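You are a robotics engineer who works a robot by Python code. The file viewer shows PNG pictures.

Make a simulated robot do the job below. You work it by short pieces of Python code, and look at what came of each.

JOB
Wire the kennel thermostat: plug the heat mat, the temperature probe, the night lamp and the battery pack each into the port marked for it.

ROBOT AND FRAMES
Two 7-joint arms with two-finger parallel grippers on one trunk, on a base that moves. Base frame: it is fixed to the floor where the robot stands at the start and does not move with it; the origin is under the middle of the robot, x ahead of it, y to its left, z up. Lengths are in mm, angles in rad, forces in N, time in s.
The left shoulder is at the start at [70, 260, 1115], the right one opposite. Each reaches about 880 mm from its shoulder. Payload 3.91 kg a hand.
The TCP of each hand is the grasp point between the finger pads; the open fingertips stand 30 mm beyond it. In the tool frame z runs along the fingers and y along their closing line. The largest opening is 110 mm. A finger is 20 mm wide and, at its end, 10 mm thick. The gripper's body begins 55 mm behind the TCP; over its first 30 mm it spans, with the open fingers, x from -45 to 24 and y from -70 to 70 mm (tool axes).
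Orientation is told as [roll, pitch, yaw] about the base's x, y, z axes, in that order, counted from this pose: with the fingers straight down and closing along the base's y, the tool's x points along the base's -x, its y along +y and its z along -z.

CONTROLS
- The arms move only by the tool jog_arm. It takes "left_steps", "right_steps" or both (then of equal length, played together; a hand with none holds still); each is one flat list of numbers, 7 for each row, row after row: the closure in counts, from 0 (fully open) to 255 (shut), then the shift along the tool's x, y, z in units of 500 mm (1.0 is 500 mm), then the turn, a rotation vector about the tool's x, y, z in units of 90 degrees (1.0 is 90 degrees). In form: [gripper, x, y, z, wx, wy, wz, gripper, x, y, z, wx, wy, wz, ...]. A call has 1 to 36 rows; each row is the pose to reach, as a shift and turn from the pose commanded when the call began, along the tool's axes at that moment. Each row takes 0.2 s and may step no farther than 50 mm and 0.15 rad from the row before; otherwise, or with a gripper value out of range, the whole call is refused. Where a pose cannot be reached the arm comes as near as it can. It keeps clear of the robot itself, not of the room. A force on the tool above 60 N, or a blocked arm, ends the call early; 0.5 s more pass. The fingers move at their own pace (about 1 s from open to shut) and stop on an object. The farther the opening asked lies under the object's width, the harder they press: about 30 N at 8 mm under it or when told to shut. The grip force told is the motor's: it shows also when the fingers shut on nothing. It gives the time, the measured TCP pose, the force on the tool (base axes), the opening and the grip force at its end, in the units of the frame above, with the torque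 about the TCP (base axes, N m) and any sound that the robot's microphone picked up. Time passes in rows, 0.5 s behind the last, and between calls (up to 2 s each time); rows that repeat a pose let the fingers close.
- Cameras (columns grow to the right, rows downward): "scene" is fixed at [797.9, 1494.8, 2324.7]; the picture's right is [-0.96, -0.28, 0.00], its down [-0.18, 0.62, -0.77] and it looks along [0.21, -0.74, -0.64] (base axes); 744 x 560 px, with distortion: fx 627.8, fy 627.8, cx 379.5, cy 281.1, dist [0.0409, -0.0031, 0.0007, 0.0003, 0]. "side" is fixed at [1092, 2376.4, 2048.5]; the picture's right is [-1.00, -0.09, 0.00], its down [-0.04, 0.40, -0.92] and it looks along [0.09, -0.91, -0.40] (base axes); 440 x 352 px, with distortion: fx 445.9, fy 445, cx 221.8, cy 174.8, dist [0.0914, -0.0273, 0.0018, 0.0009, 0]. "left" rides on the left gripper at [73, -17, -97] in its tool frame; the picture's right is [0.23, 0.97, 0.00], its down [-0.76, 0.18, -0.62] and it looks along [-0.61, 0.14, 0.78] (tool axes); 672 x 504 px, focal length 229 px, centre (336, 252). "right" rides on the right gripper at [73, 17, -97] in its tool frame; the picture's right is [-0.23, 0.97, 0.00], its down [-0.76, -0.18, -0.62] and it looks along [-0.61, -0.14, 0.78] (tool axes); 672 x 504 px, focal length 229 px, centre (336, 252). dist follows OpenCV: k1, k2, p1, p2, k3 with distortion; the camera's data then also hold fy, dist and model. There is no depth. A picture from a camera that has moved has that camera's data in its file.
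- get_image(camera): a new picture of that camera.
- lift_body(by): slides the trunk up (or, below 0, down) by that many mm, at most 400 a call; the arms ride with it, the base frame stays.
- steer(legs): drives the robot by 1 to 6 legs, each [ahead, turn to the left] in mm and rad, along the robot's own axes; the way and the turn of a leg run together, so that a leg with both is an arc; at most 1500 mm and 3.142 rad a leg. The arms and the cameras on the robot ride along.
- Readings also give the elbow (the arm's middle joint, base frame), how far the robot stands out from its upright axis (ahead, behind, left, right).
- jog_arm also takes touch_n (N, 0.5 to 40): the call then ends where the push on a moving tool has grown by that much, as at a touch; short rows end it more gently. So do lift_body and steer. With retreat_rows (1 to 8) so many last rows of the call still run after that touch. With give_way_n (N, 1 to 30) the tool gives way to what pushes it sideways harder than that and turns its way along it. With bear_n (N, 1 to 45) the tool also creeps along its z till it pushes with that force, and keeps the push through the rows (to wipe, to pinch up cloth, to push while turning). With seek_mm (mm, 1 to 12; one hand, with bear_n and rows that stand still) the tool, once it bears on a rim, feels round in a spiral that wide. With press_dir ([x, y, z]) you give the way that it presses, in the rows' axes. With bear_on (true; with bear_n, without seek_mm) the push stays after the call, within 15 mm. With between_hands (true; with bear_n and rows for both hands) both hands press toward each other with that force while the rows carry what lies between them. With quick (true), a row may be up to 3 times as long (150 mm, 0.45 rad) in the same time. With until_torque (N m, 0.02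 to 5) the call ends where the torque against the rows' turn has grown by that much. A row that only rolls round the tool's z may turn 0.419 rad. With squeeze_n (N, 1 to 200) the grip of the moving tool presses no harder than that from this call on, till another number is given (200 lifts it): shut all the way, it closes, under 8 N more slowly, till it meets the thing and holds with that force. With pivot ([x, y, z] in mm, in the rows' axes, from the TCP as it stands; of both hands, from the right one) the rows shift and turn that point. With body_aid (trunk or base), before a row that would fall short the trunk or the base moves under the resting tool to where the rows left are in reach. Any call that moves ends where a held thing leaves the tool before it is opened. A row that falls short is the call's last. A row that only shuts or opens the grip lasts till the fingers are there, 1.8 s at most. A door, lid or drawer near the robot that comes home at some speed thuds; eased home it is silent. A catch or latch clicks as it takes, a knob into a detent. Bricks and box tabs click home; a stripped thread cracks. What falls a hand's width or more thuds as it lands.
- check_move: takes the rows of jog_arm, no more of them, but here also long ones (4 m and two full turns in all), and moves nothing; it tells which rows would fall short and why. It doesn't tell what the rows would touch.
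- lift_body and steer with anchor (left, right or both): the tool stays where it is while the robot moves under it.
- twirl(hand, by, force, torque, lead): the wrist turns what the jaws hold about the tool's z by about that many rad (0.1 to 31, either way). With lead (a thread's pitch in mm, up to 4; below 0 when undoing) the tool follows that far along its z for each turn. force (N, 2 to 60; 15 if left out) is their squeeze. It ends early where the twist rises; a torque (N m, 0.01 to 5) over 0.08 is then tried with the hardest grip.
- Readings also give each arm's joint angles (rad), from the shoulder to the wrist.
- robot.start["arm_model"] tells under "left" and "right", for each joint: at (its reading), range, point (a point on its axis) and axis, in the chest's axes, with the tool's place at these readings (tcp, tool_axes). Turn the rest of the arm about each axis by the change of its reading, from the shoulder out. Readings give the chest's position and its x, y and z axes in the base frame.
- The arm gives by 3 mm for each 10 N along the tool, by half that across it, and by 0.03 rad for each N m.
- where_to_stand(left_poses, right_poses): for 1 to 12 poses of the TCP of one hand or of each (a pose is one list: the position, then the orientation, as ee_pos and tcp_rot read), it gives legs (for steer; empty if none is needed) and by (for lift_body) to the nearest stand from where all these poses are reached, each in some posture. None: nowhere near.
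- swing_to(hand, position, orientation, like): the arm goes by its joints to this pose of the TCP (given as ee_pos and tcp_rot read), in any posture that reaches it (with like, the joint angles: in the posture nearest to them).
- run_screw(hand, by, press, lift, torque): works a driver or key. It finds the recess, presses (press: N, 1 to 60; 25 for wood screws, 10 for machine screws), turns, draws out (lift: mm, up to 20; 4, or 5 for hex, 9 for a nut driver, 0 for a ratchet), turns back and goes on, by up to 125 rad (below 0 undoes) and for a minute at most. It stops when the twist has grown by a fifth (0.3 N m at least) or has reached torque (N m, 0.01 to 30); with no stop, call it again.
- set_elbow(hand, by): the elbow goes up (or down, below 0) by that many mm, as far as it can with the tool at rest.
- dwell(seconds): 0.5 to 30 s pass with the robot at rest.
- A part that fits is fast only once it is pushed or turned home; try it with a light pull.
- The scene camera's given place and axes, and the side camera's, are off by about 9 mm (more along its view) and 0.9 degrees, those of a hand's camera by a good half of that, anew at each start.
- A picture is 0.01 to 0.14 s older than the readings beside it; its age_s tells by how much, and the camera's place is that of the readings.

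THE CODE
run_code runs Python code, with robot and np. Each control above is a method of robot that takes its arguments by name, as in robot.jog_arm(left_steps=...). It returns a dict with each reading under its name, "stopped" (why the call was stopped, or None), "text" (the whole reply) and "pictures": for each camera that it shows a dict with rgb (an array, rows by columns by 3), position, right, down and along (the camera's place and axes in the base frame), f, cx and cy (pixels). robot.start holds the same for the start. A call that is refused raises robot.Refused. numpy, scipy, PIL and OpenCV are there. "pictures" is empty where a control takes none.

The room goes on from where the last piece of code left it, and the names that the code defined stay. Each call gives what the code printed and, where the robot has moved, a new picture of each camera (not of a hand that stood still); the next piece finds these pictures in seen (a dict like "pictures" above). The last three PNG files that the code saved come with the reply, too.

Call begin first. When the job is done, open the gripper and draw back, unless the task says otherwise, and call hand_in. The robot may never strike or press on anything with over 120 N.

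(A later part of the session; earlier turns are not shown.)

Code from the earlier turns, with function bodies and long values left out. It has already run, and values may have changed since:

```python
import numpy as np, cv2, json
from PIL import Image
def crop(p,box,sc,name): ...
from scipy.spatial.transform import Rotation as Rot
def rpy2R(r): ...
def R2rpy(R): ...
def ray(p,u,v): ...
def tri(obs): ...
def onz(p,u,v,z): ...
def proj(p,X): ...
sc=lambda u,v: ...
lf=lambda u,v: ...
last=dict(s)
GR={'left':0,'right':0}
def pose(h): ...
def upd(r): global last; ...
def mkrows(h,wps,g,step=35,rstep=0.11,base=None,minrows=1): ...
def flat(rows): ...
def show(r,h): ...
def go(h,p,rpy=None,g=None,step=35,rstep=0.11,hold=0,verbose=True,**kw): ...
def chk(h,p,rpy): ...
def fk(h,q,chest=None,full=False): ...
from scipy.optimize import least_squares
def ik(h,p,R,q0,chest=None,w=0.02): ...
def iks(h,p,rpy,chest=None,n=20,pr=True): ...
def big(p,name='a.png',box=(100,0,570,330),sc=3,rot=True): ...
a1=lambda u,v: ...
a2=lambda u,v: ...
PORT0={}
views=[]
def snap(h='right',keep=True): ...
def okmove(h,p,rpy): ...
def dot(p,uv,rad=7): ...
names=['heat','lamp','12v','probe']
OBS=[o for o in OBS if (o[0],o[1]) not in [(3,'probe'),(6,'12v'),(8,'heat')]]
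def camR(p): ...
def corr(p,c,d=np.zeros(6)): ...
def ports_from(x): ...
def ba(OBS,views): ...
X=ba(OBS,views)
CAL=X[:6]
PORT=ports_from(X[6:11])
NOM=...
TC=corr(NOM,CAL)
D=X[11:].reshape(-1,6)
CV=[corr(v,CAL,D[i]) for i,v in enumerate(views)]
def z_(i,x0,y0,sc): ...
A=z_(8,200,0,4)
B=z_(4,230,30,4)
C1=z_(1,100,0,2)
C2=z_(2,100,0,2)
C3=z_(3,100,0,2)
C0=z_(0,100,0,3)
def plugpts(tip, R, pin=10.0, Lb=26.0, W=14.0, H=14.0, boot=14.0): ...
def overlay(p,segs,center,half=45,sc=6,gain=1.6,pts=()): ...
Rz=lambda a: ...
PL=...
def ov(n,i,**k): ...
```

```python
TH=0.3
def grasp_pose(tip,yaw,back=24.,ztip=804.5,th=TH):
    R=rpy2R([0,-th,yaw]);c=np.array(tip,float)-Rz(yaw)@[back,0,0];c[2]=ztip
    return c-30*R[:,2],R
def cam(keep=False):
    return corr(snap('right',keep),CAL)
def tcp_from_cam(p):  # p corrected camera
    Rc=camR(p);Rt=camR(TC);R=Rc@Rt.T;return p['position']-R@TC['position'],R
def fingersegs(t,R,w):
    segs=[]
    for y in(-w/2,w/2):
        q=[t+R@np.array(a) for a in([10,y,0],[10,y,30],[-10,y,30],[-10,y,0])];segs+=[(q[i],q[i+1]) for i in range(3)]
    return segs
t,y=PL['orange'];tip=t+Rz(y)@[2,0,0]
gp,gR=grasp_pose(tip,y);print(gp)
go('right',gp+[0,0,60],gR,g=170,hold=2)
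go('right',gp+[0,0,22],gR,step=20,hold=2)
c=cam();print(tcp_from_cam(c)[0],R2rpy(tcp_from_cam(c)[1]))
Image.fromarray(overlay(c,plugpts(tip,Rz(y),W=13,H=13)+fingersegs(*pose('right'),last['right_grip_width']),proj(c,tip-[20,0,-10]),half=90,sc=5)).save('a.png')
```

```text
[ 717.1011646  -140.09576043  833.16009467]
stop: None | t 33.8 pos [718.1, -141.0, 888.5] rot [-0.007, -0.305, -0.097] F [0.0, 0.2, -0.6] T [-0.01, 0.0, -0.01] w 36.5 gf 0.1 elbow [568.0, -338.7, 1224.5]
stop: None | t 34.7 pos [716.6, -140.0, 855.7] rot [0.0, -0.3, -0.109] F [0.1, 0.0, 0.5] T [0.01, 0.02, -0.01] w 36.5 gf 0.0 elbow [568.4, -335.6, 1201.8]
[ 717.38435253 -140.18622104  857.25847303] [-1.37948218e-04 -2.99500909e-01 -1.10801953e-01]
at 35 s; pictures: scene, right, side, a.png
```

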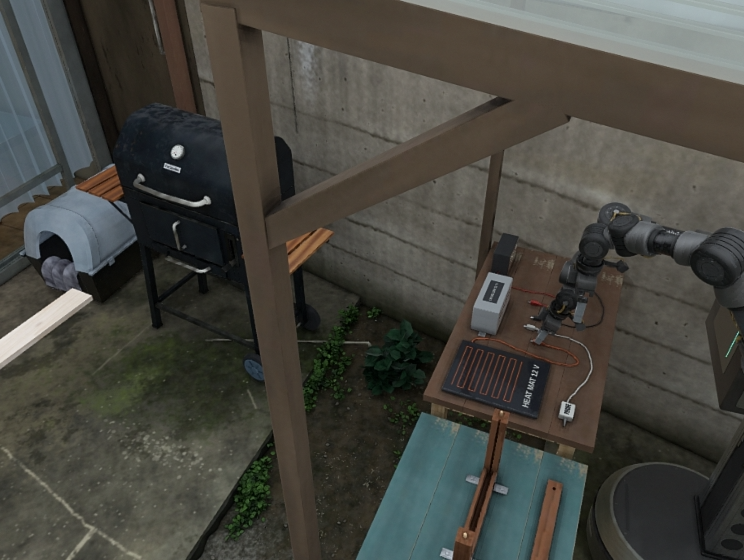

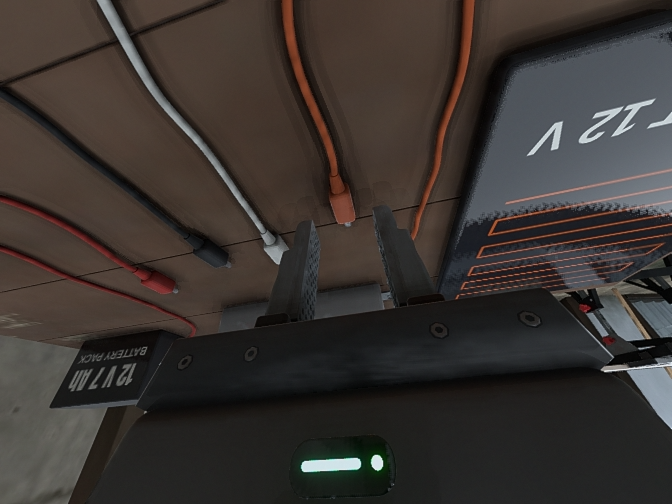

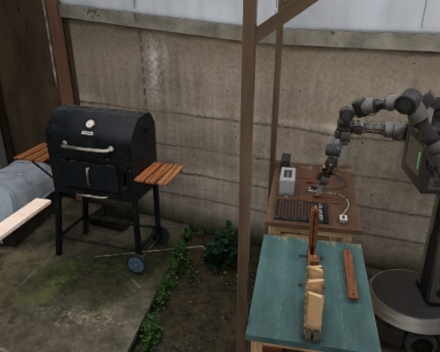

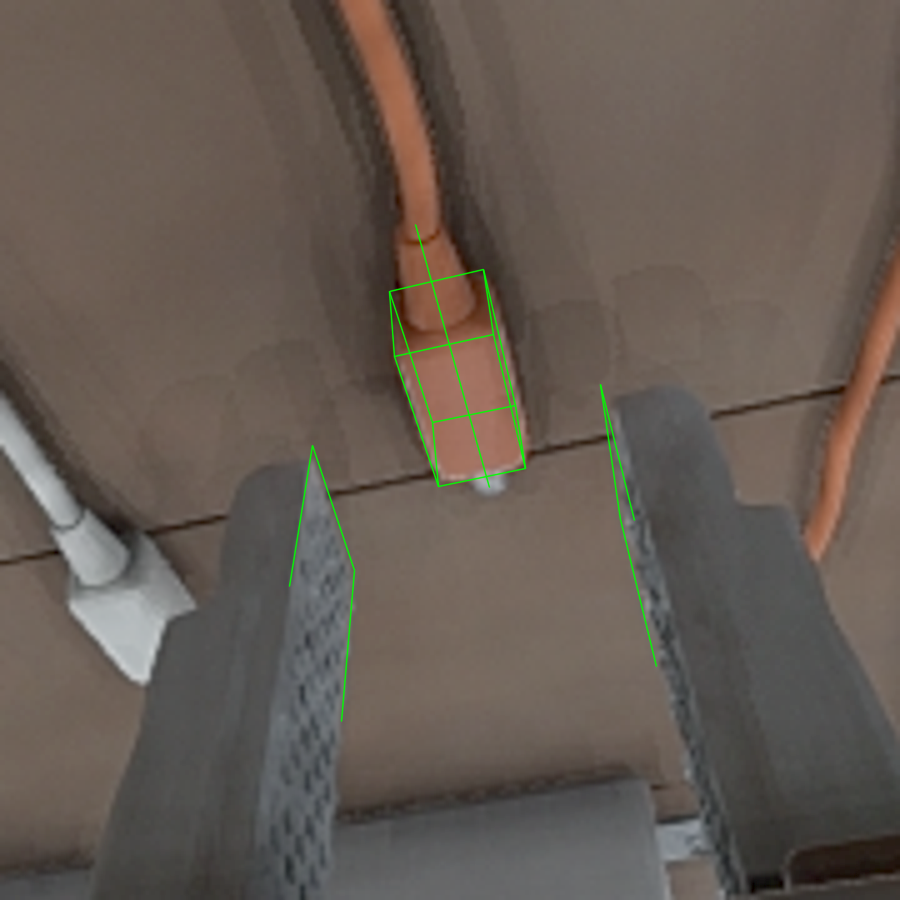

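```python
r=go('right',gp,gR,step=6,hold=1,touch_n=4)
def grip(h,g,n=1,**kw):
    GR[h]=g;r=upd(robot.jog_arm(**{h+'_steps':[g,0,0,0,0,0,0]*n},**kw));show(r,h);return r
c=cam();print(tcp_from_cam(c)[0])
im1=overlay(c,plugpts(tip,Rz(y),W=13,H=13),proj(c,tip-[20,0,0]),half=60,sc=5)
r=grip('right',255,3)
c=cam();print(tcp_from_cam(c)[0])
im2=overlay(c,plugpts(tip,Rz(y),W=13,H=13),proj(c,tip-[20,0,0]),half=60,sc=5)
Image.fromarray(np.hstack([im1,im2])).save('a.png');print(r['text'])
```

```text
stop: None | t 36.1 pos [716.9, -138.8, 834.2] rot [-0.001, -0.299, -0.1] F [-0.4, -0.1, 0.3] T [0.02, 0.02, -0.06] w 36.5 gf 0.1 elbow [569.6, -331.7, 1185.8]
[ 717.19590986 -139.91832943  834.68340475]
stop: None | t 37.3 pos [717.0, -138.9, 833.9] rot [-0.001, -0.299, -0.1] F [0.1, 0.0, -0.1] T [0.0, 0.02, 0.02] w 13.0 gf 29.9 elbow [569.6, -331.7, 1185.8]
[ 717.28455489 -140.12460694  834.47041447]
t: 37.3
left_ee_pos: [651.7, 82.8, 1205.4]
left_tcp_rot: [0.0, -0.001, 0.011]
left_contact_force: [0.1, 0.0, -0.1]
left_mean force: [0.11, -0.09, 0.04]
left_wrist_torque: [0.02, -0.02, -0.01]
left_grip_width: 110.1
left_gripper_force: 0.1
left_joint angles: [2.611, -0.086, -2.513, 1.538, -0.51, 1.063, -3.004]
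left_elbow: [410.1, 227.5, 1507.8]
right_ee_pos: [717.0, -138.9, 833.9]
right_tcp_rot: [-0.001, -0.299, -0.1]
right_contact_force: [0.1, 0.0, -0.1]
right_mean force: [-0.16, -0.24, 0.12]
right_wrist_torque: [0.0, 0.02, 0.02]
right_grip_width: 13.0
right_gripper_force: 29.9
right_joint angles: [1.588, 0.319, -1.995, 1.599, -1.096, -0.288, 2.95]
right_elbow: [569.6, -331.7, 1185.8]
right joints allow a turn about the tool's z of: [0.175, -6.109]
trunk travel left (down, up): [-704.0, 236.0]
robot x, y, heading: [125.6, 16.3, 0.009]
stands out: [615.0, 284.0, 323.0, 428.0]
chest position: [129.5, 15.3, 1194.0]
chest axes: [[0.9999, 0.0105, -0.0002], [-0.0105, 0.9999, 0.0001], [0.0002, -0.0001, 1.0]]
at 37 s; pictures: scene, right, side, a.png
```

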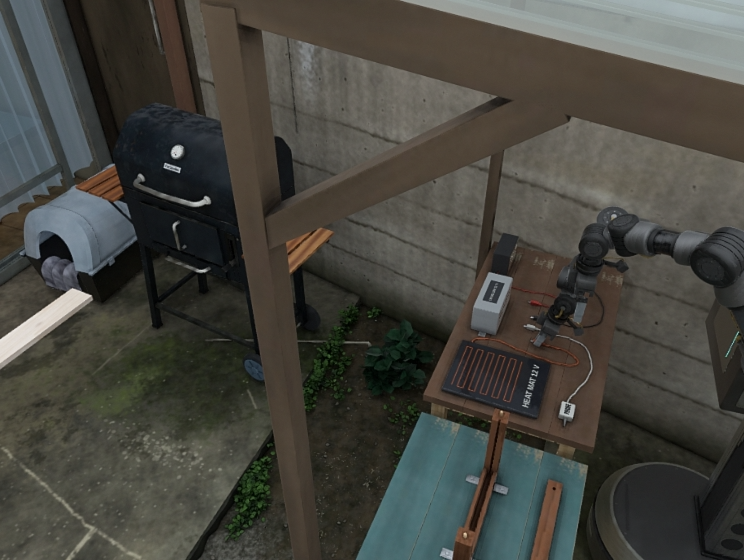

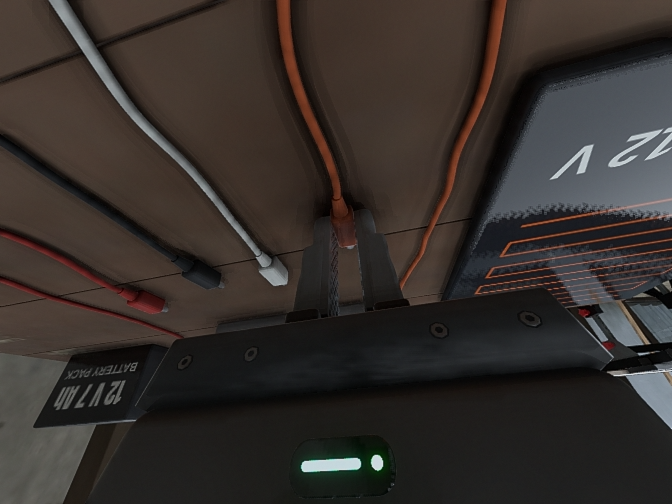

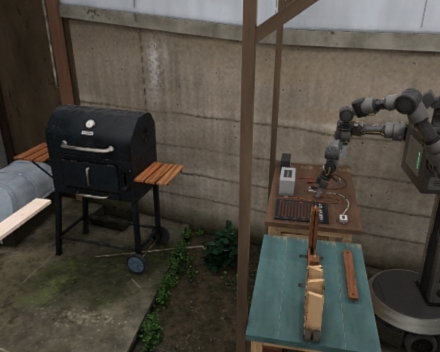

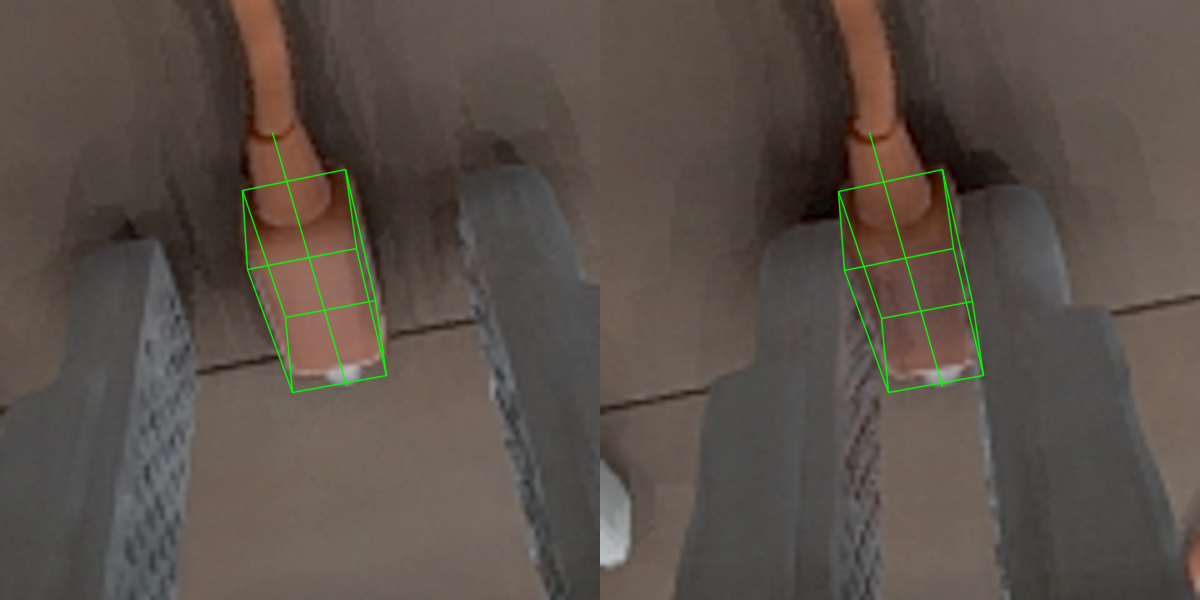

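```python
YB=-0.0994;AX=Rz(YB)[:,0];SIDE=Rz(YB)[:,1]
def est_tcp(c):
    t1,R1=tcp_from_cam(c);t2,R2=pose('right');return (t1+t2)/2,R2@Rot.from_rotvec(Rot.from_matrix(R2.T@R1).as_rotvec()/2).as_matrix()
t,R=est_tcp(c);tipT=R.T@(tip-t);tipT[1]=0;print(tipT);Gref=c;RT=R.T@Rz(y)
RI=rpy2R([0,-TH,YB])
def tcp_for(tipw): return np.array(tipw)-RI@tipT
go('right',t+[0,0,25],gR,step=10)
go('right',t+[10,0,60],gR,step=15)
go('right',tcp_for(PORT['heat']-AX*45+[0,0,25]),RI,step=15)
r=go('right',tcp_for(PORT['heat']-AX*25),RI,step=10,hold=2)
def portview(n,name='a.png',half=60,sc=8):
    c=cam();t,R=tcp_from_cam(c);tw=t+R@tipT
    im=overlay(c,[],proj(c,PORT[n]-AX*15),half=half,sc=sc,pts=[tw,PORT[n]]+[PORT[k] for k in names])
    Image.fromarray(im).save(name)
    print('tip-port (ax,side,z) cam',(Rz(YB).T@(tw-PORT[n])).round(1),'read',(Rz(YB).T@(pose('right')[0]+pose('right')[1]@tipT-PORT[n])).round(1))
    for k in names:
        uv=proj(c,PORT[k]);d=dot(c,uv,4)
        if d:print(k,(d[0]-uv).round(2))
    return c
c=portview('heat')
```

```text
[-23.39411178   0.          35.68077078]
stop: None | t 38.3 pos [718.1, -140.8, 860.6] rot [0.001, -0.301, -0.111] F [-0.3, -0.2, 0.0] T [0.01, -0.01, 0.01] w 13.0 gf 30.0 elbow [569.0, -337.6, 1204.6]
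stop: None | t 39.4 pos [727.6, -139.7, 893.1] rot [0.002, -0.297, -0.099] F [-0.3, 0.0, -0.7] T [-0.01, 0.0, 0.01] w 13.0 gf 30.3 elbow [568.8, -335.0, 1229.1]
stop: None | t 42.3 pos [770.4, -303.2, 892.4] rot [0.002, -0.297, -0.099] F [0.2, 0.9, -0.6] T [0.01, -0.01, 0.01] w 13.0 gf 29.9 elbow [524.3, -438.1, 1224.9]
stop: None | t 43.7 pos [791.5, -305.3, 867.6] rot [-0.005, -0.309, -0.098] F [0.7, 0.0, 0.5] T [0.0, 0.01, 0.01] w 13.0 gf 30.6 elbow [534.0, -422.4, 1207.6]
tip-port (ax,side,z) cam [-24.3   0.3   0.5] read [-25.4  -0.2   1.2]
heat [ 1.4  -0.29]
lamp [ 2.   -0.36]
12v [ 2.1  -0.29]
probe [ 2.4  -0.15]
at 44 s; pictures: scene, right, side, a.png
```

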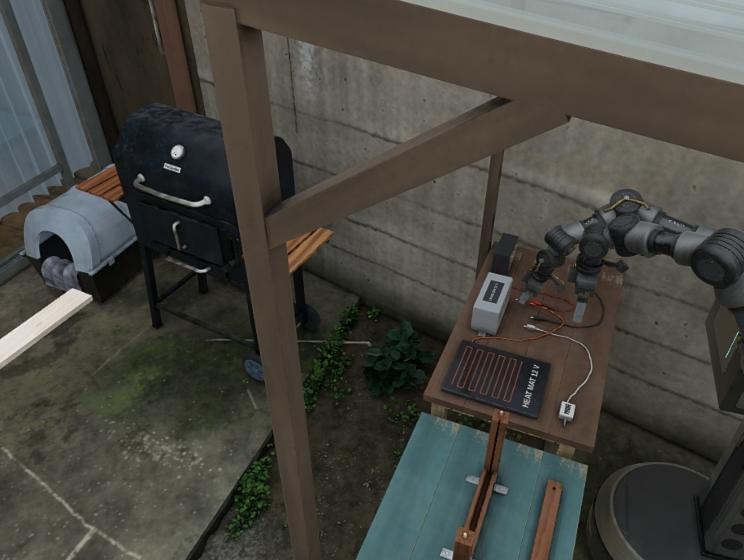

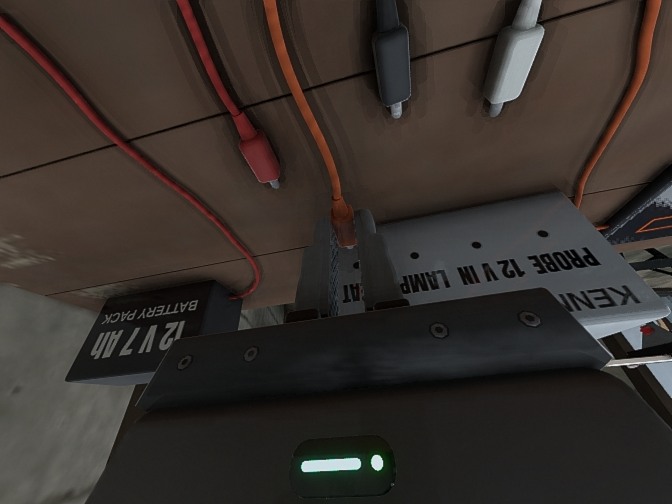

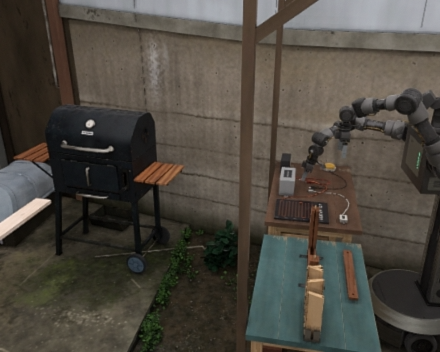

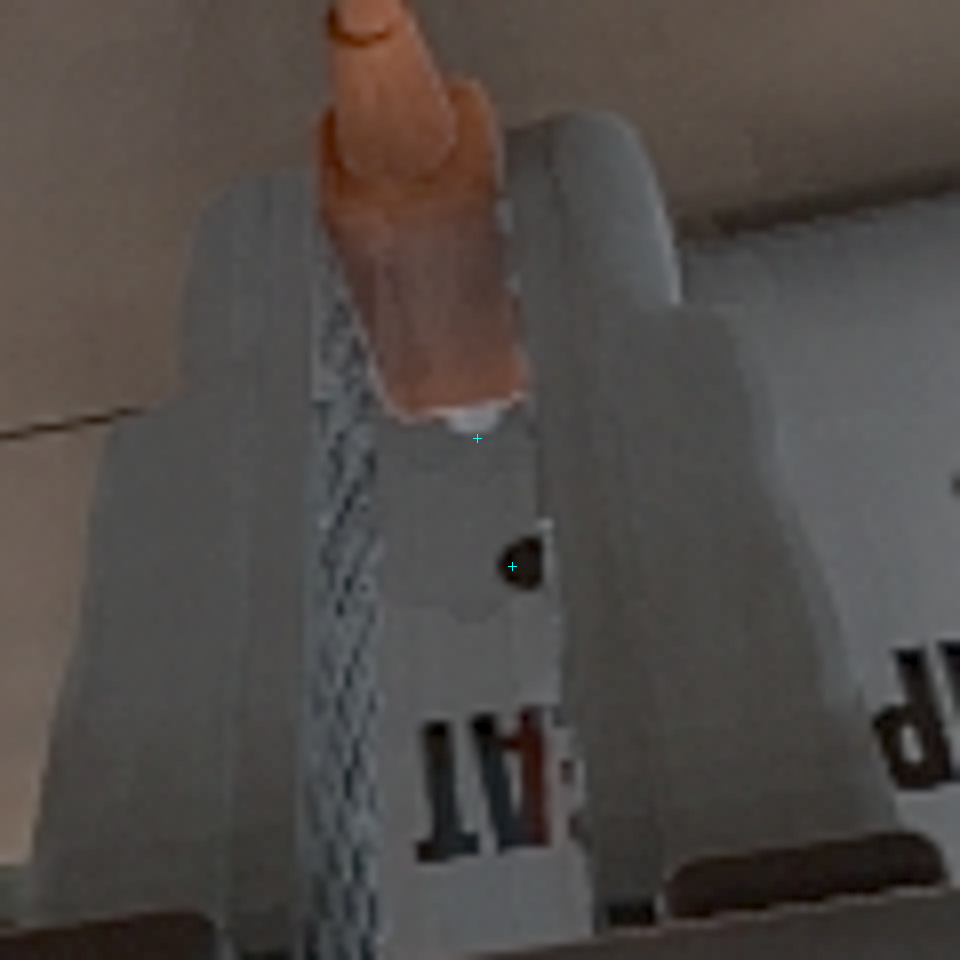

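```python
USED=set()
def refine(c,skip=()):
    ob=[]
    for k in names:
        if k in skip or k in USED:continue
        uv=proj(c,PORT[k]);d=dot(c,uv,4)
        if d and np.linalg.norm(d[0]-uv)<4:ob.append((k,d[0]))
    def f(x):
        q=corr(c,x);return np.r_[np.ravel([(proj(q,PORT[k])-uv)/0.15 for k,uv in ob]),x[:3]/0.7,x[3:]/0.002]
    r=least_squares(f,np.zeros(6),x_scale='jac');print('refine',[k for k,_ in ob],r.x.round(3),'cost',round(r.cost,1))
    return corr(c,r.x)
def rel(n,skip=None,name='a.png'):
    c0=cam();c=refine(c0,(n,) if skip is None else skip);t,R=tcp_from_cam(c);tw=t+R@tipT
    e=Rz(YB).T@(tw-PORT[n]);print('tip-port',e.round(2),'rpy',R2rpy(R).round(3))
    Image.fromarray(overlay(c,[],proj(c,tw-AX*10),half=50,sc=8,pts=[tw]+[PORT[k] for k in names])).save(name)
    return e,c
def nudge(d,step=3,hold=1,h='right',**kw):
    # shift in box axes, orientation unchanged
    p,R=pose(h);return go(h,p+Rz(YB)@np.array(d,float),R,step=step,hold=hold,**kw)
e,c=rel('heat')
nudge(np.array([-5,0,0])-e,step=5,hold=2,touch_n=3)
e,c=rel('heat')
```

```text
refine ['lamp', '12v', 'probe'] [-1.119e+00  2.280e-01  5.300e-02 -1.000e-03 -2.000e-03 -1.000e-03] cost 2.9
tip-port [-24.37  -1.11   0.57] rpy [-0.006 -0.308 -0.099]
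stop: None | t 45.0 pos [811.2, -306.1, 865.4] rot [-0.005, -0.309, -0.098] F [-0.8, 0.2, 0.4] T [-0.04, -0.02, 0.0] w 13.0 gf 30.7 elbow [542.3, -406.4, 1201.9]
refine ['lamp', '12v', 'probe'] [ 0.973 -0.662  0.49  -0.    -0.001 -0.004] cost 9.0
tip-port [-4.87  0.36 -1.16] rpy [-0.007 -0.308 -0.098]
at 45 s; pictures: scene, right, side, a.png
```

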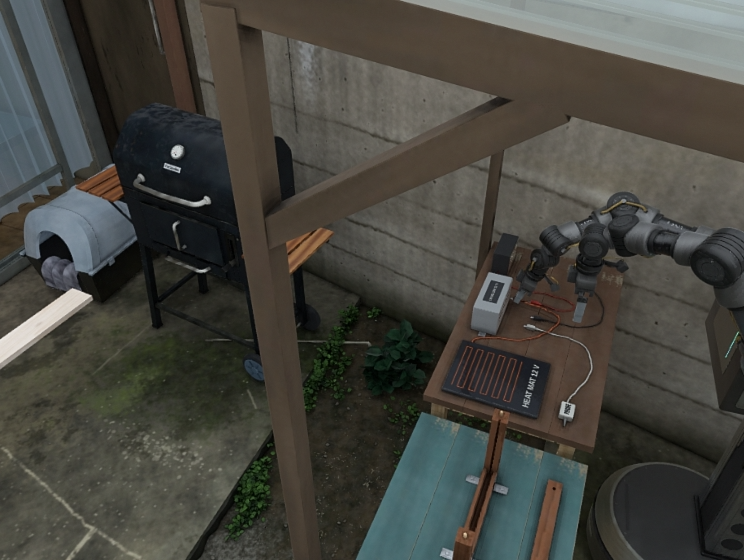

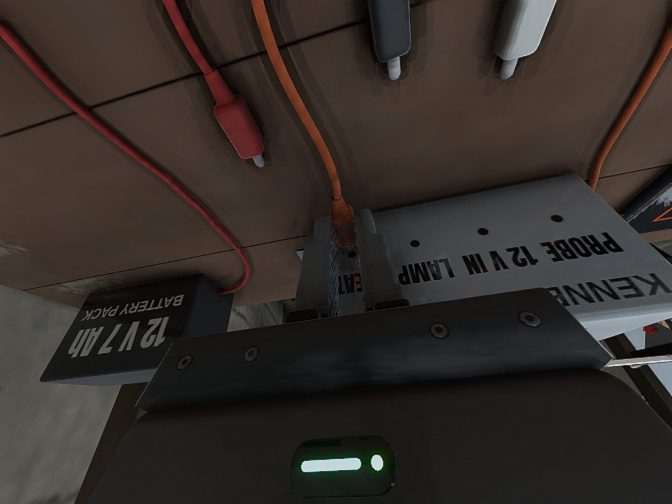

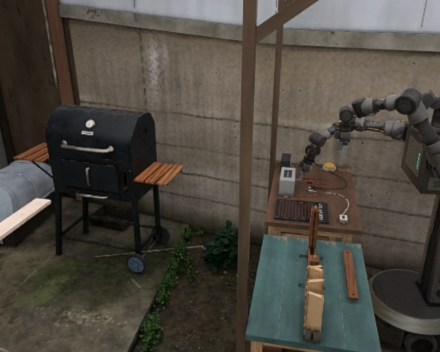

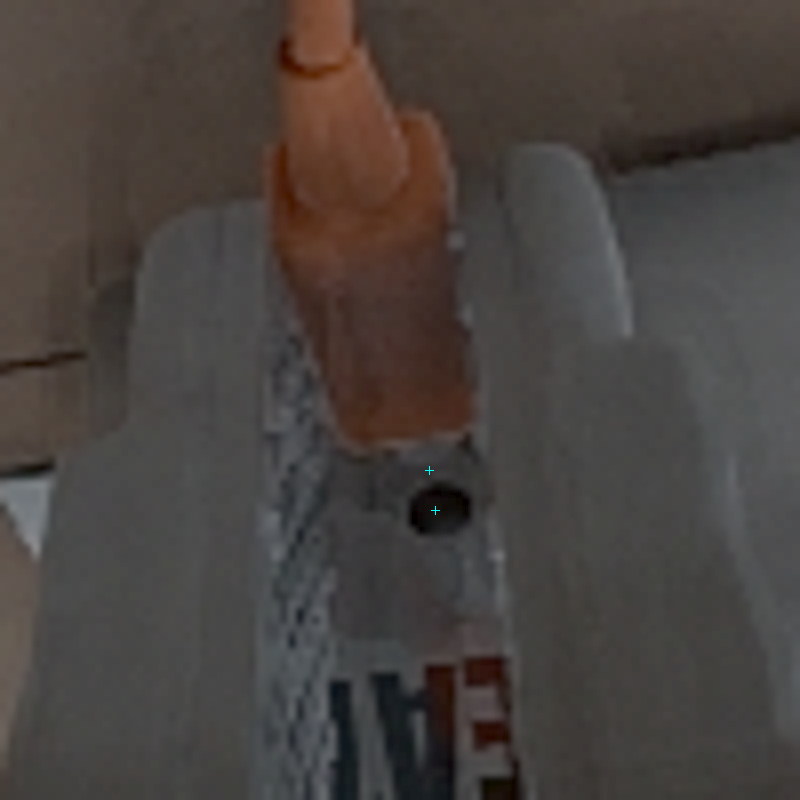

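```python
nudge([2,0,1.4],step=1,hold=2,touch_n=3)
e,c=rel('heat',name='b.png')
r=nudge([-e[0]+9,0,0],step=1,hold=1,touch_n=4);print(r['text'][-400:])
e,c=rel('heat')
```

```text
stop: None | t 46.2 pos [812.9, -306.7, 866.6] rot [-0.004, -0.309, -0.1] F [-0.9, -0.2, -0.4] T [-0.02, -0.02, 0.01] w 13.0 gf 29.9 elbow [542.3, -406.4, 1201.9]
refine ['lamp', '12v', 'probe'] [-1.139e+00  5.770e-01  2.520e-01 -1.000e-03 -1.000e-03 -1.000e-03] cost 2.9
tip-port [-3.79 -0.58  0.44] rpy [-0.006 -0.309 -0.098]
stop: stopped in row 6 (right hand): the force on the tool changed by as much as was asked; the commanded pose now lies on the row's line, as far along as the tool got | t 48.0 pos [818.4, -307.2, 867.3] rot [-0.003, -0.31, -0.097] F [0.2, -1.1, -0.5] T [0.0, 0.0, 0.0] w 13.0 gf 29.9 elbow [545.0, -407.0, 1198.9]
down, up): [-702.0, 238.0]
robot x, y, heading: [125.6, 16.3, 0.009]
stands out: [713.0, 284.0, 323.0, 507.0]
chest position: [130.3, 16.3, 1191.2]
chest axes: [[0.9999, 0.0105, -0.0002], [-0.0105, 0.9999, 0.0002], [0.0002, -0.0002, 1.0]]
stopped in row 6 (right hand): the force on the tool changed by as much as was asked; the commanded pose now lies on the row's line, as far along as the tool got
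refine ['lamp', '12v', 'probe'] [-0.309  0.931 -0.12  -0.002  0.    -0.003] cost 3.2
tip-port [ 1.88 -0.74 -0.01] rpy [-0.004 -0.308 -0.097]
at 48 s; pictures: scene, right, side, b.png, a.png
```

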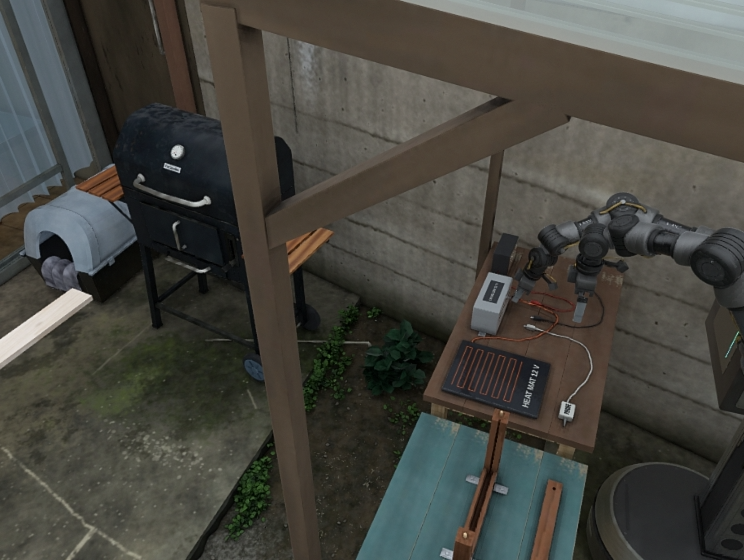

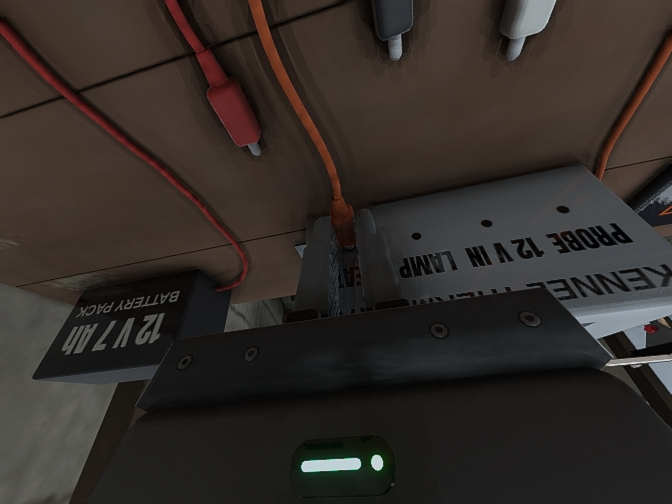

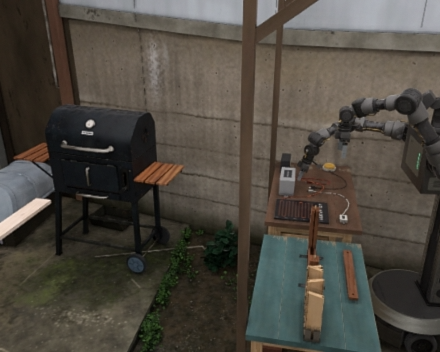

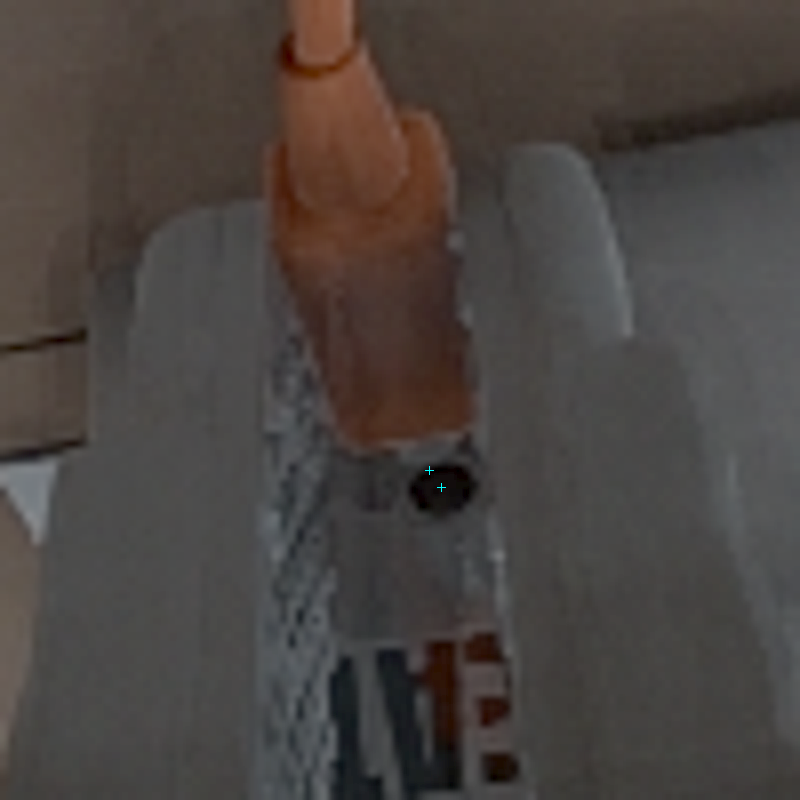

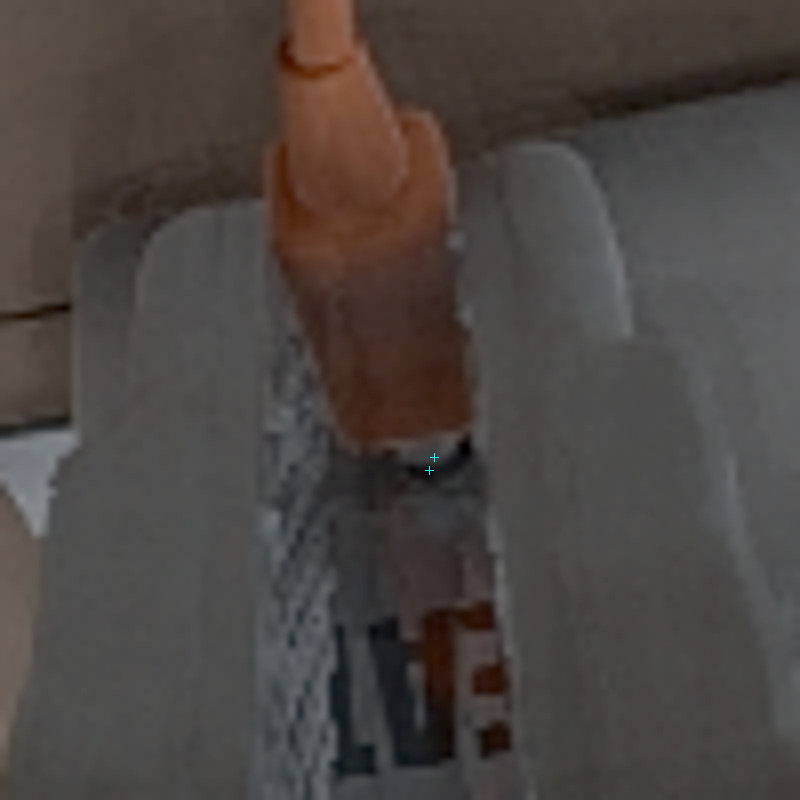

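```python
nudge([0,0.7,0],step=1,hold=1)
r=nudge([10,0,0],step=1,hold=1,touch_n=12)
print([l for l in r['text'].split('\n') if 'sound' in l or 'click' in l or 'mean' in l])
e,c=rel('heat')
```

```text
stop: None | t 48.4 pos [817.9, -306.3, 865.7] rot [-0.003, -0.31, -0.097] F [1.0, 0.3, 0.4] T [0.01, 0.03, 0.04] w 13.0 gf 30.3 elbow [546.4, -405.8, 1199.5]
stop: None | t 50.8 pos [823.5, -307.8, 867.5] rot [-0.008, -0.296, -0.1] F [-8.0, -0.3, 1.6] T [0.01, 0.18, -0.03] w 13.0 gf 29.9 elbow [549.6, -394.9, 1198.3]
[]
refine ['lamp', '12v', 'probe'] [-1.776 -1.043 -1.836  0.002  0.     0.002] cost 11.8
tip-port [ 4.55 -0.85  2.1 ] rpy [-0.003 -0.297 -0.102]
at 51 s; pictures: scene, right, side, a.png
```

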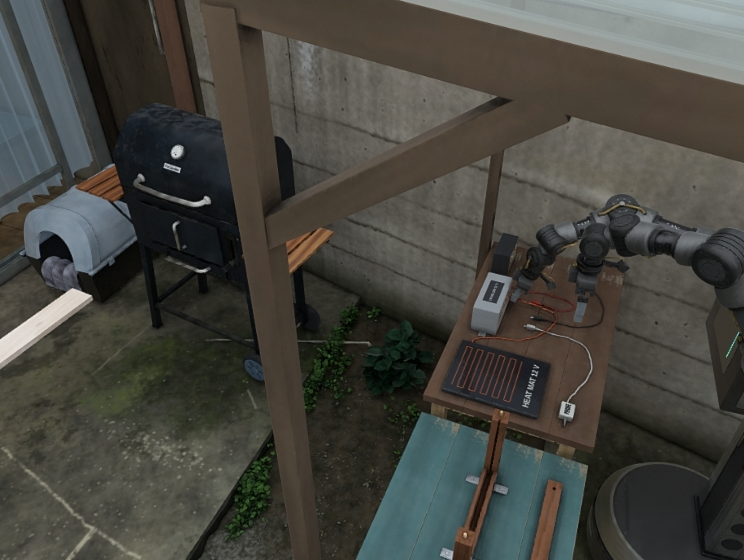

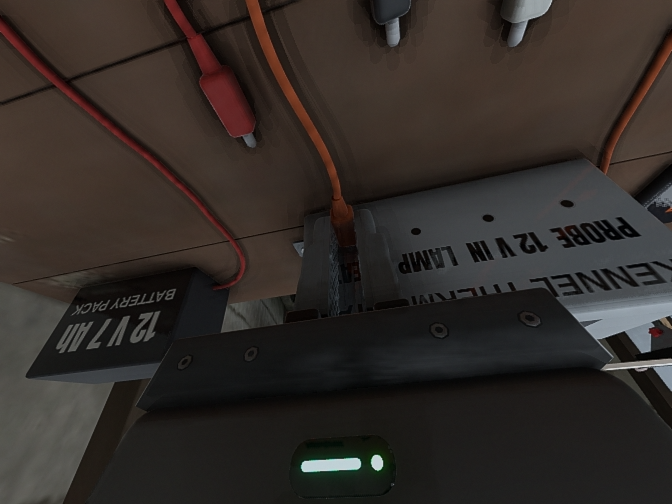

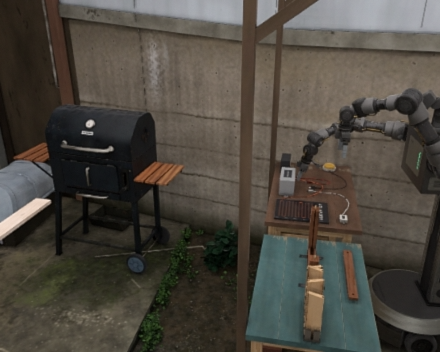

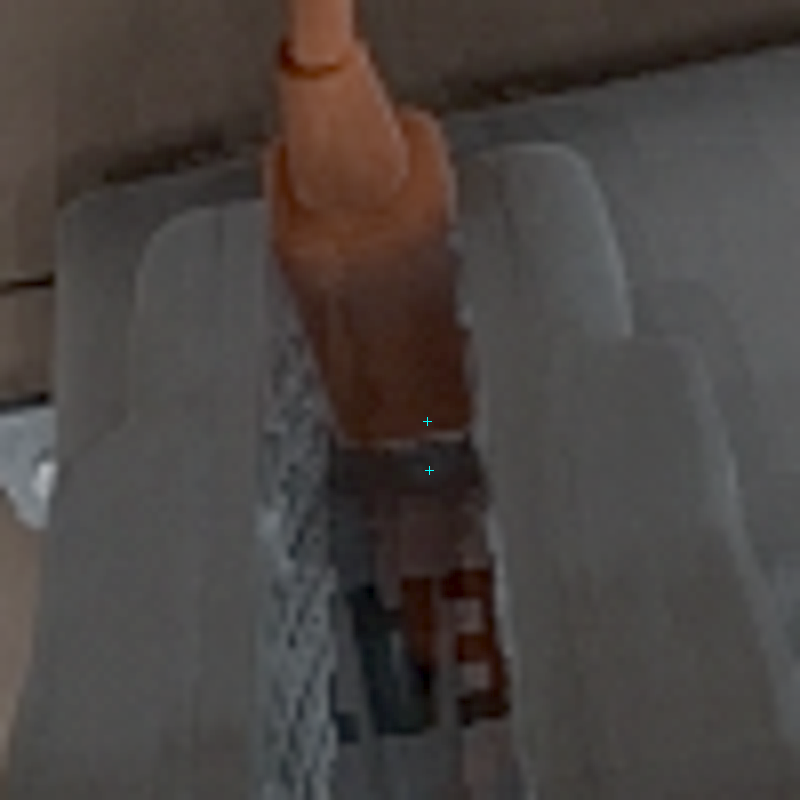

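```python
def snd(r): return [l for l in r['text'].split('\n') if any(w in l.lower() for w in('sound','click','heard','thud'))]
def depth(n):
    p,R=pose('right');return (Rz(YB).T@(p+R@tipT-PORT[n])).round(1)
def push(n,d,k=1,lim=18,hold=3):
    for i in range(k):
        r=nudge([d,0,0],step=1,hold=hold,verbose=False)
        F=Rz(YB).T@np.array(r.get('right_mean force',r['right_contact_force']))
        print(depth(n),'F',F.round(1),'T',r['right_wrist_torque'],r['stopped'],snd(r))
        if -F[0]>lim:break
    return r
r=push('heat',2,k=5,lim=17)
e,c=rel('heat')
```

```text
[8.6 1.2 1.2] F [-8.4 -1.8  1.2] T [-0.02, 0.14, -0.08] None []
[11.3  0.6  0.4] F [-8.  -2.1  0.5] T [-0.02, 0.18, -0.06] None ['heard: snap']
[11.5  0.6  0.4] F [-11.9  -1.8   2.7] T [-0.01, 0.24, -0.02] None []
[11.5  0.5  0.3] F [-16.   -3.1   2.9] T [-0.05, 0.29, 0.02] None []
[11.5  0.4  0.4] F [-20.8  -2.2   3. ] T [0.0, 0.37, 0.0] None []
refine ['lamp', '12v', 'probe'] [-1.808 -0.397 -1.671  0.002  0.     0.003] cost 10.4
tip-port [ 9.22 -0.85  2.27] rpy [-0.004 -0.284 -0.103]
at 56 s; pictures: scene, right, side, a.png
```

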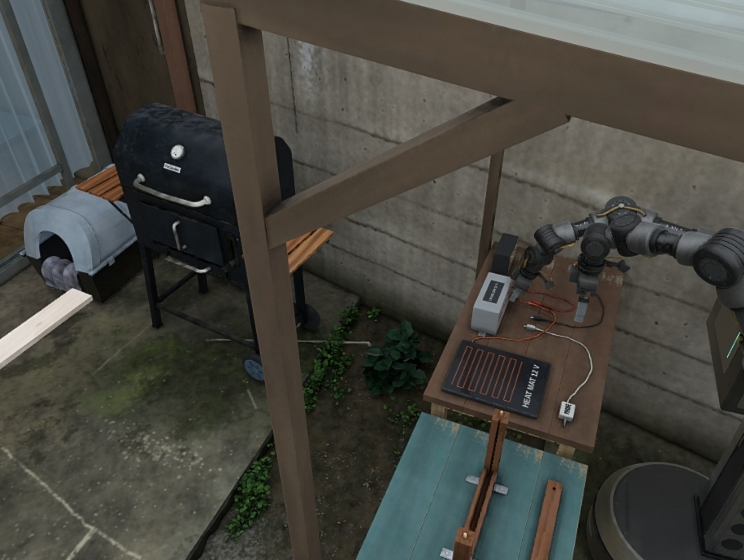

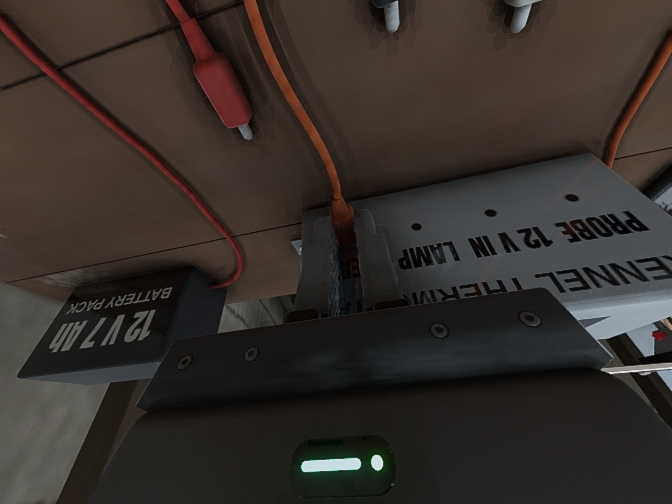

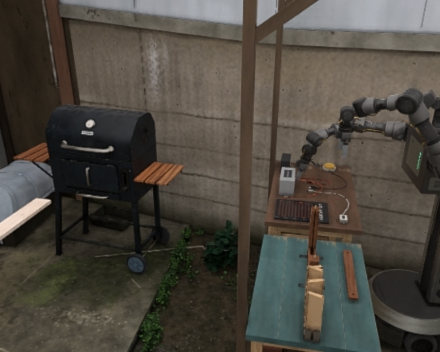

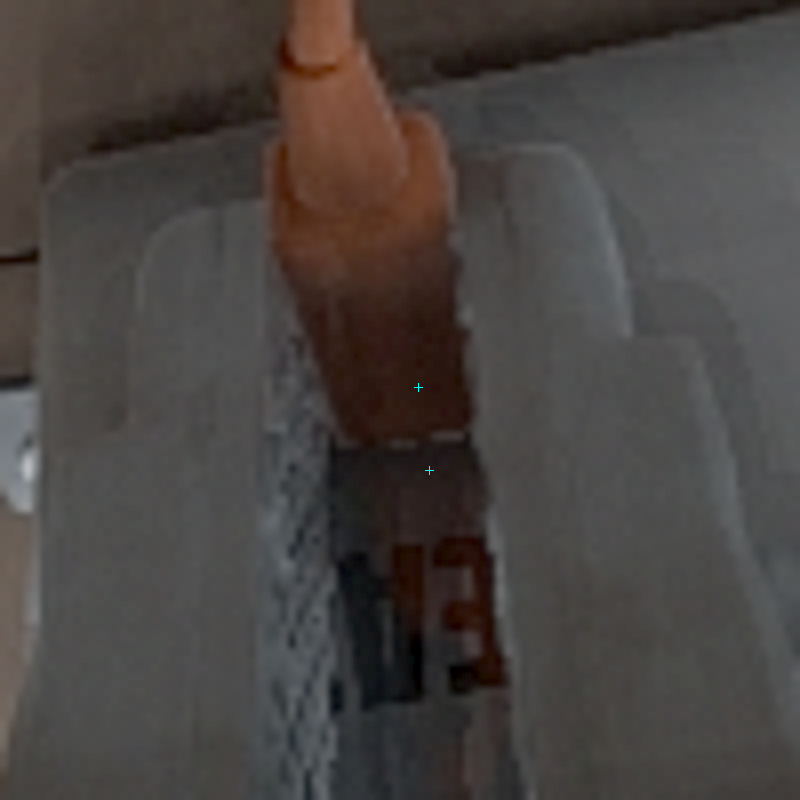

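```python
def st(n,r):
    F=Rz(YB).T@np.array(r.get('right_mean force',r['right_contact_force']));print(depth(n),'F',F.round(1),r['stopped'],snd(r));return F
def pulltest(n,F0):
    r=nudge([-(F0-2)/2.3,0,0],step=2,hold=3,verbose=False);F=st(n,r)
    for i in range(6):
        if F[0]>1.8:break
        r=nudge([-0.8,0,0],step=1,hold=3,verbose=False);F=st(n,r)
    r=nudge([2.5,0,0],step=1,hold=3,verbose=False);st(n,r)
pulltest('heat',20.8)
```

```text
[11.5  0.5  0.5] F [-4.2 -3.   0.8] None []
[11.5  0.4  0.4] F [-1.7 -2.7  1. ] None []
[11.5  0.4  0.4] F [ 0.3 -2.4  2.5] None []
[11.4  0.4  0.4] F [ 0.  -2.3  2.7] None []
[11.5  0.5  0.4] F [ 1.9 -1.3  2.5] None []
[11.5  0.5  0.4] F [-1.1 -2.9  3.2] None []
at 63 s; pictures: scene, side
```

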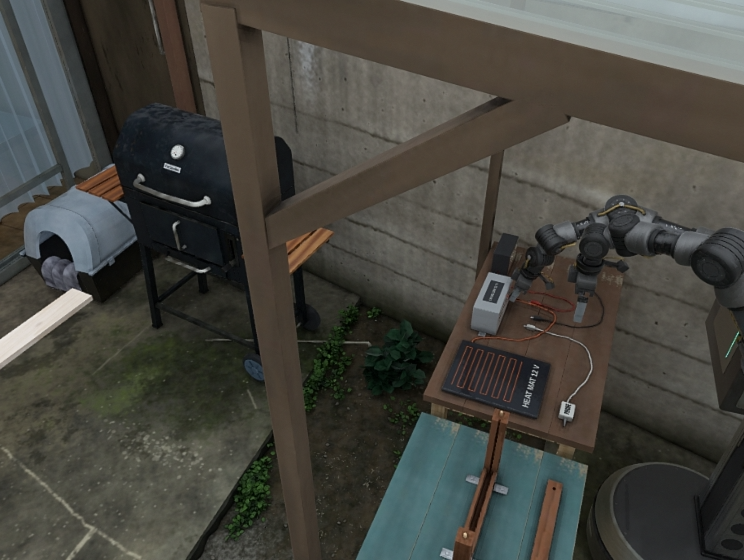

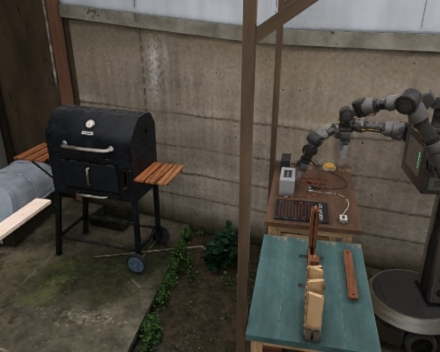

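```python
USED.add('heat')
def release():
    grip('right',190,2)
    p,R=pose('right')
    go('right',p-R[:,2]*40-AX*3,R,step=10)
release()
go('right',[770,-250,930],[0,-0.15,-0.1],g=100,hold=2)
c1=cam();big(c1,'a.png',box=(130,0,570,330),sc=3)
```

```text
stop: None | t 64.5 pos [828.5, -308.2, 866.7] rot [-0.007, -0.303, -0.103] F [-0.3, 0.4, -0.3] T [0.01, -0.01, 0.0] w 27.9 gf 0.0 elbow [549.4, -396.9, 1199.2]
stop: None | t 65.9 pos [813.5, -304.0, 904.1] rot [-0.005, -0.305, -0.103] F [-0.1, 0.5, 0.0] T [-0.02, -0.04, 0.0] w 27.9 gf 0.1 elbow [540.6, -412.6, 1222.4]
stop: None | t 67.2 pos [770.0, -251.1, 929.8] rot [0.001, -0.149, -0.096] F [0.1, 0.6, -0.7] T [0.0, -0.01, -0.02] w 66.8 gf 0.1 elbow [549.7, -388.9, 1244.8]
at 67 s; pictures: scene, right, side, a.png
```

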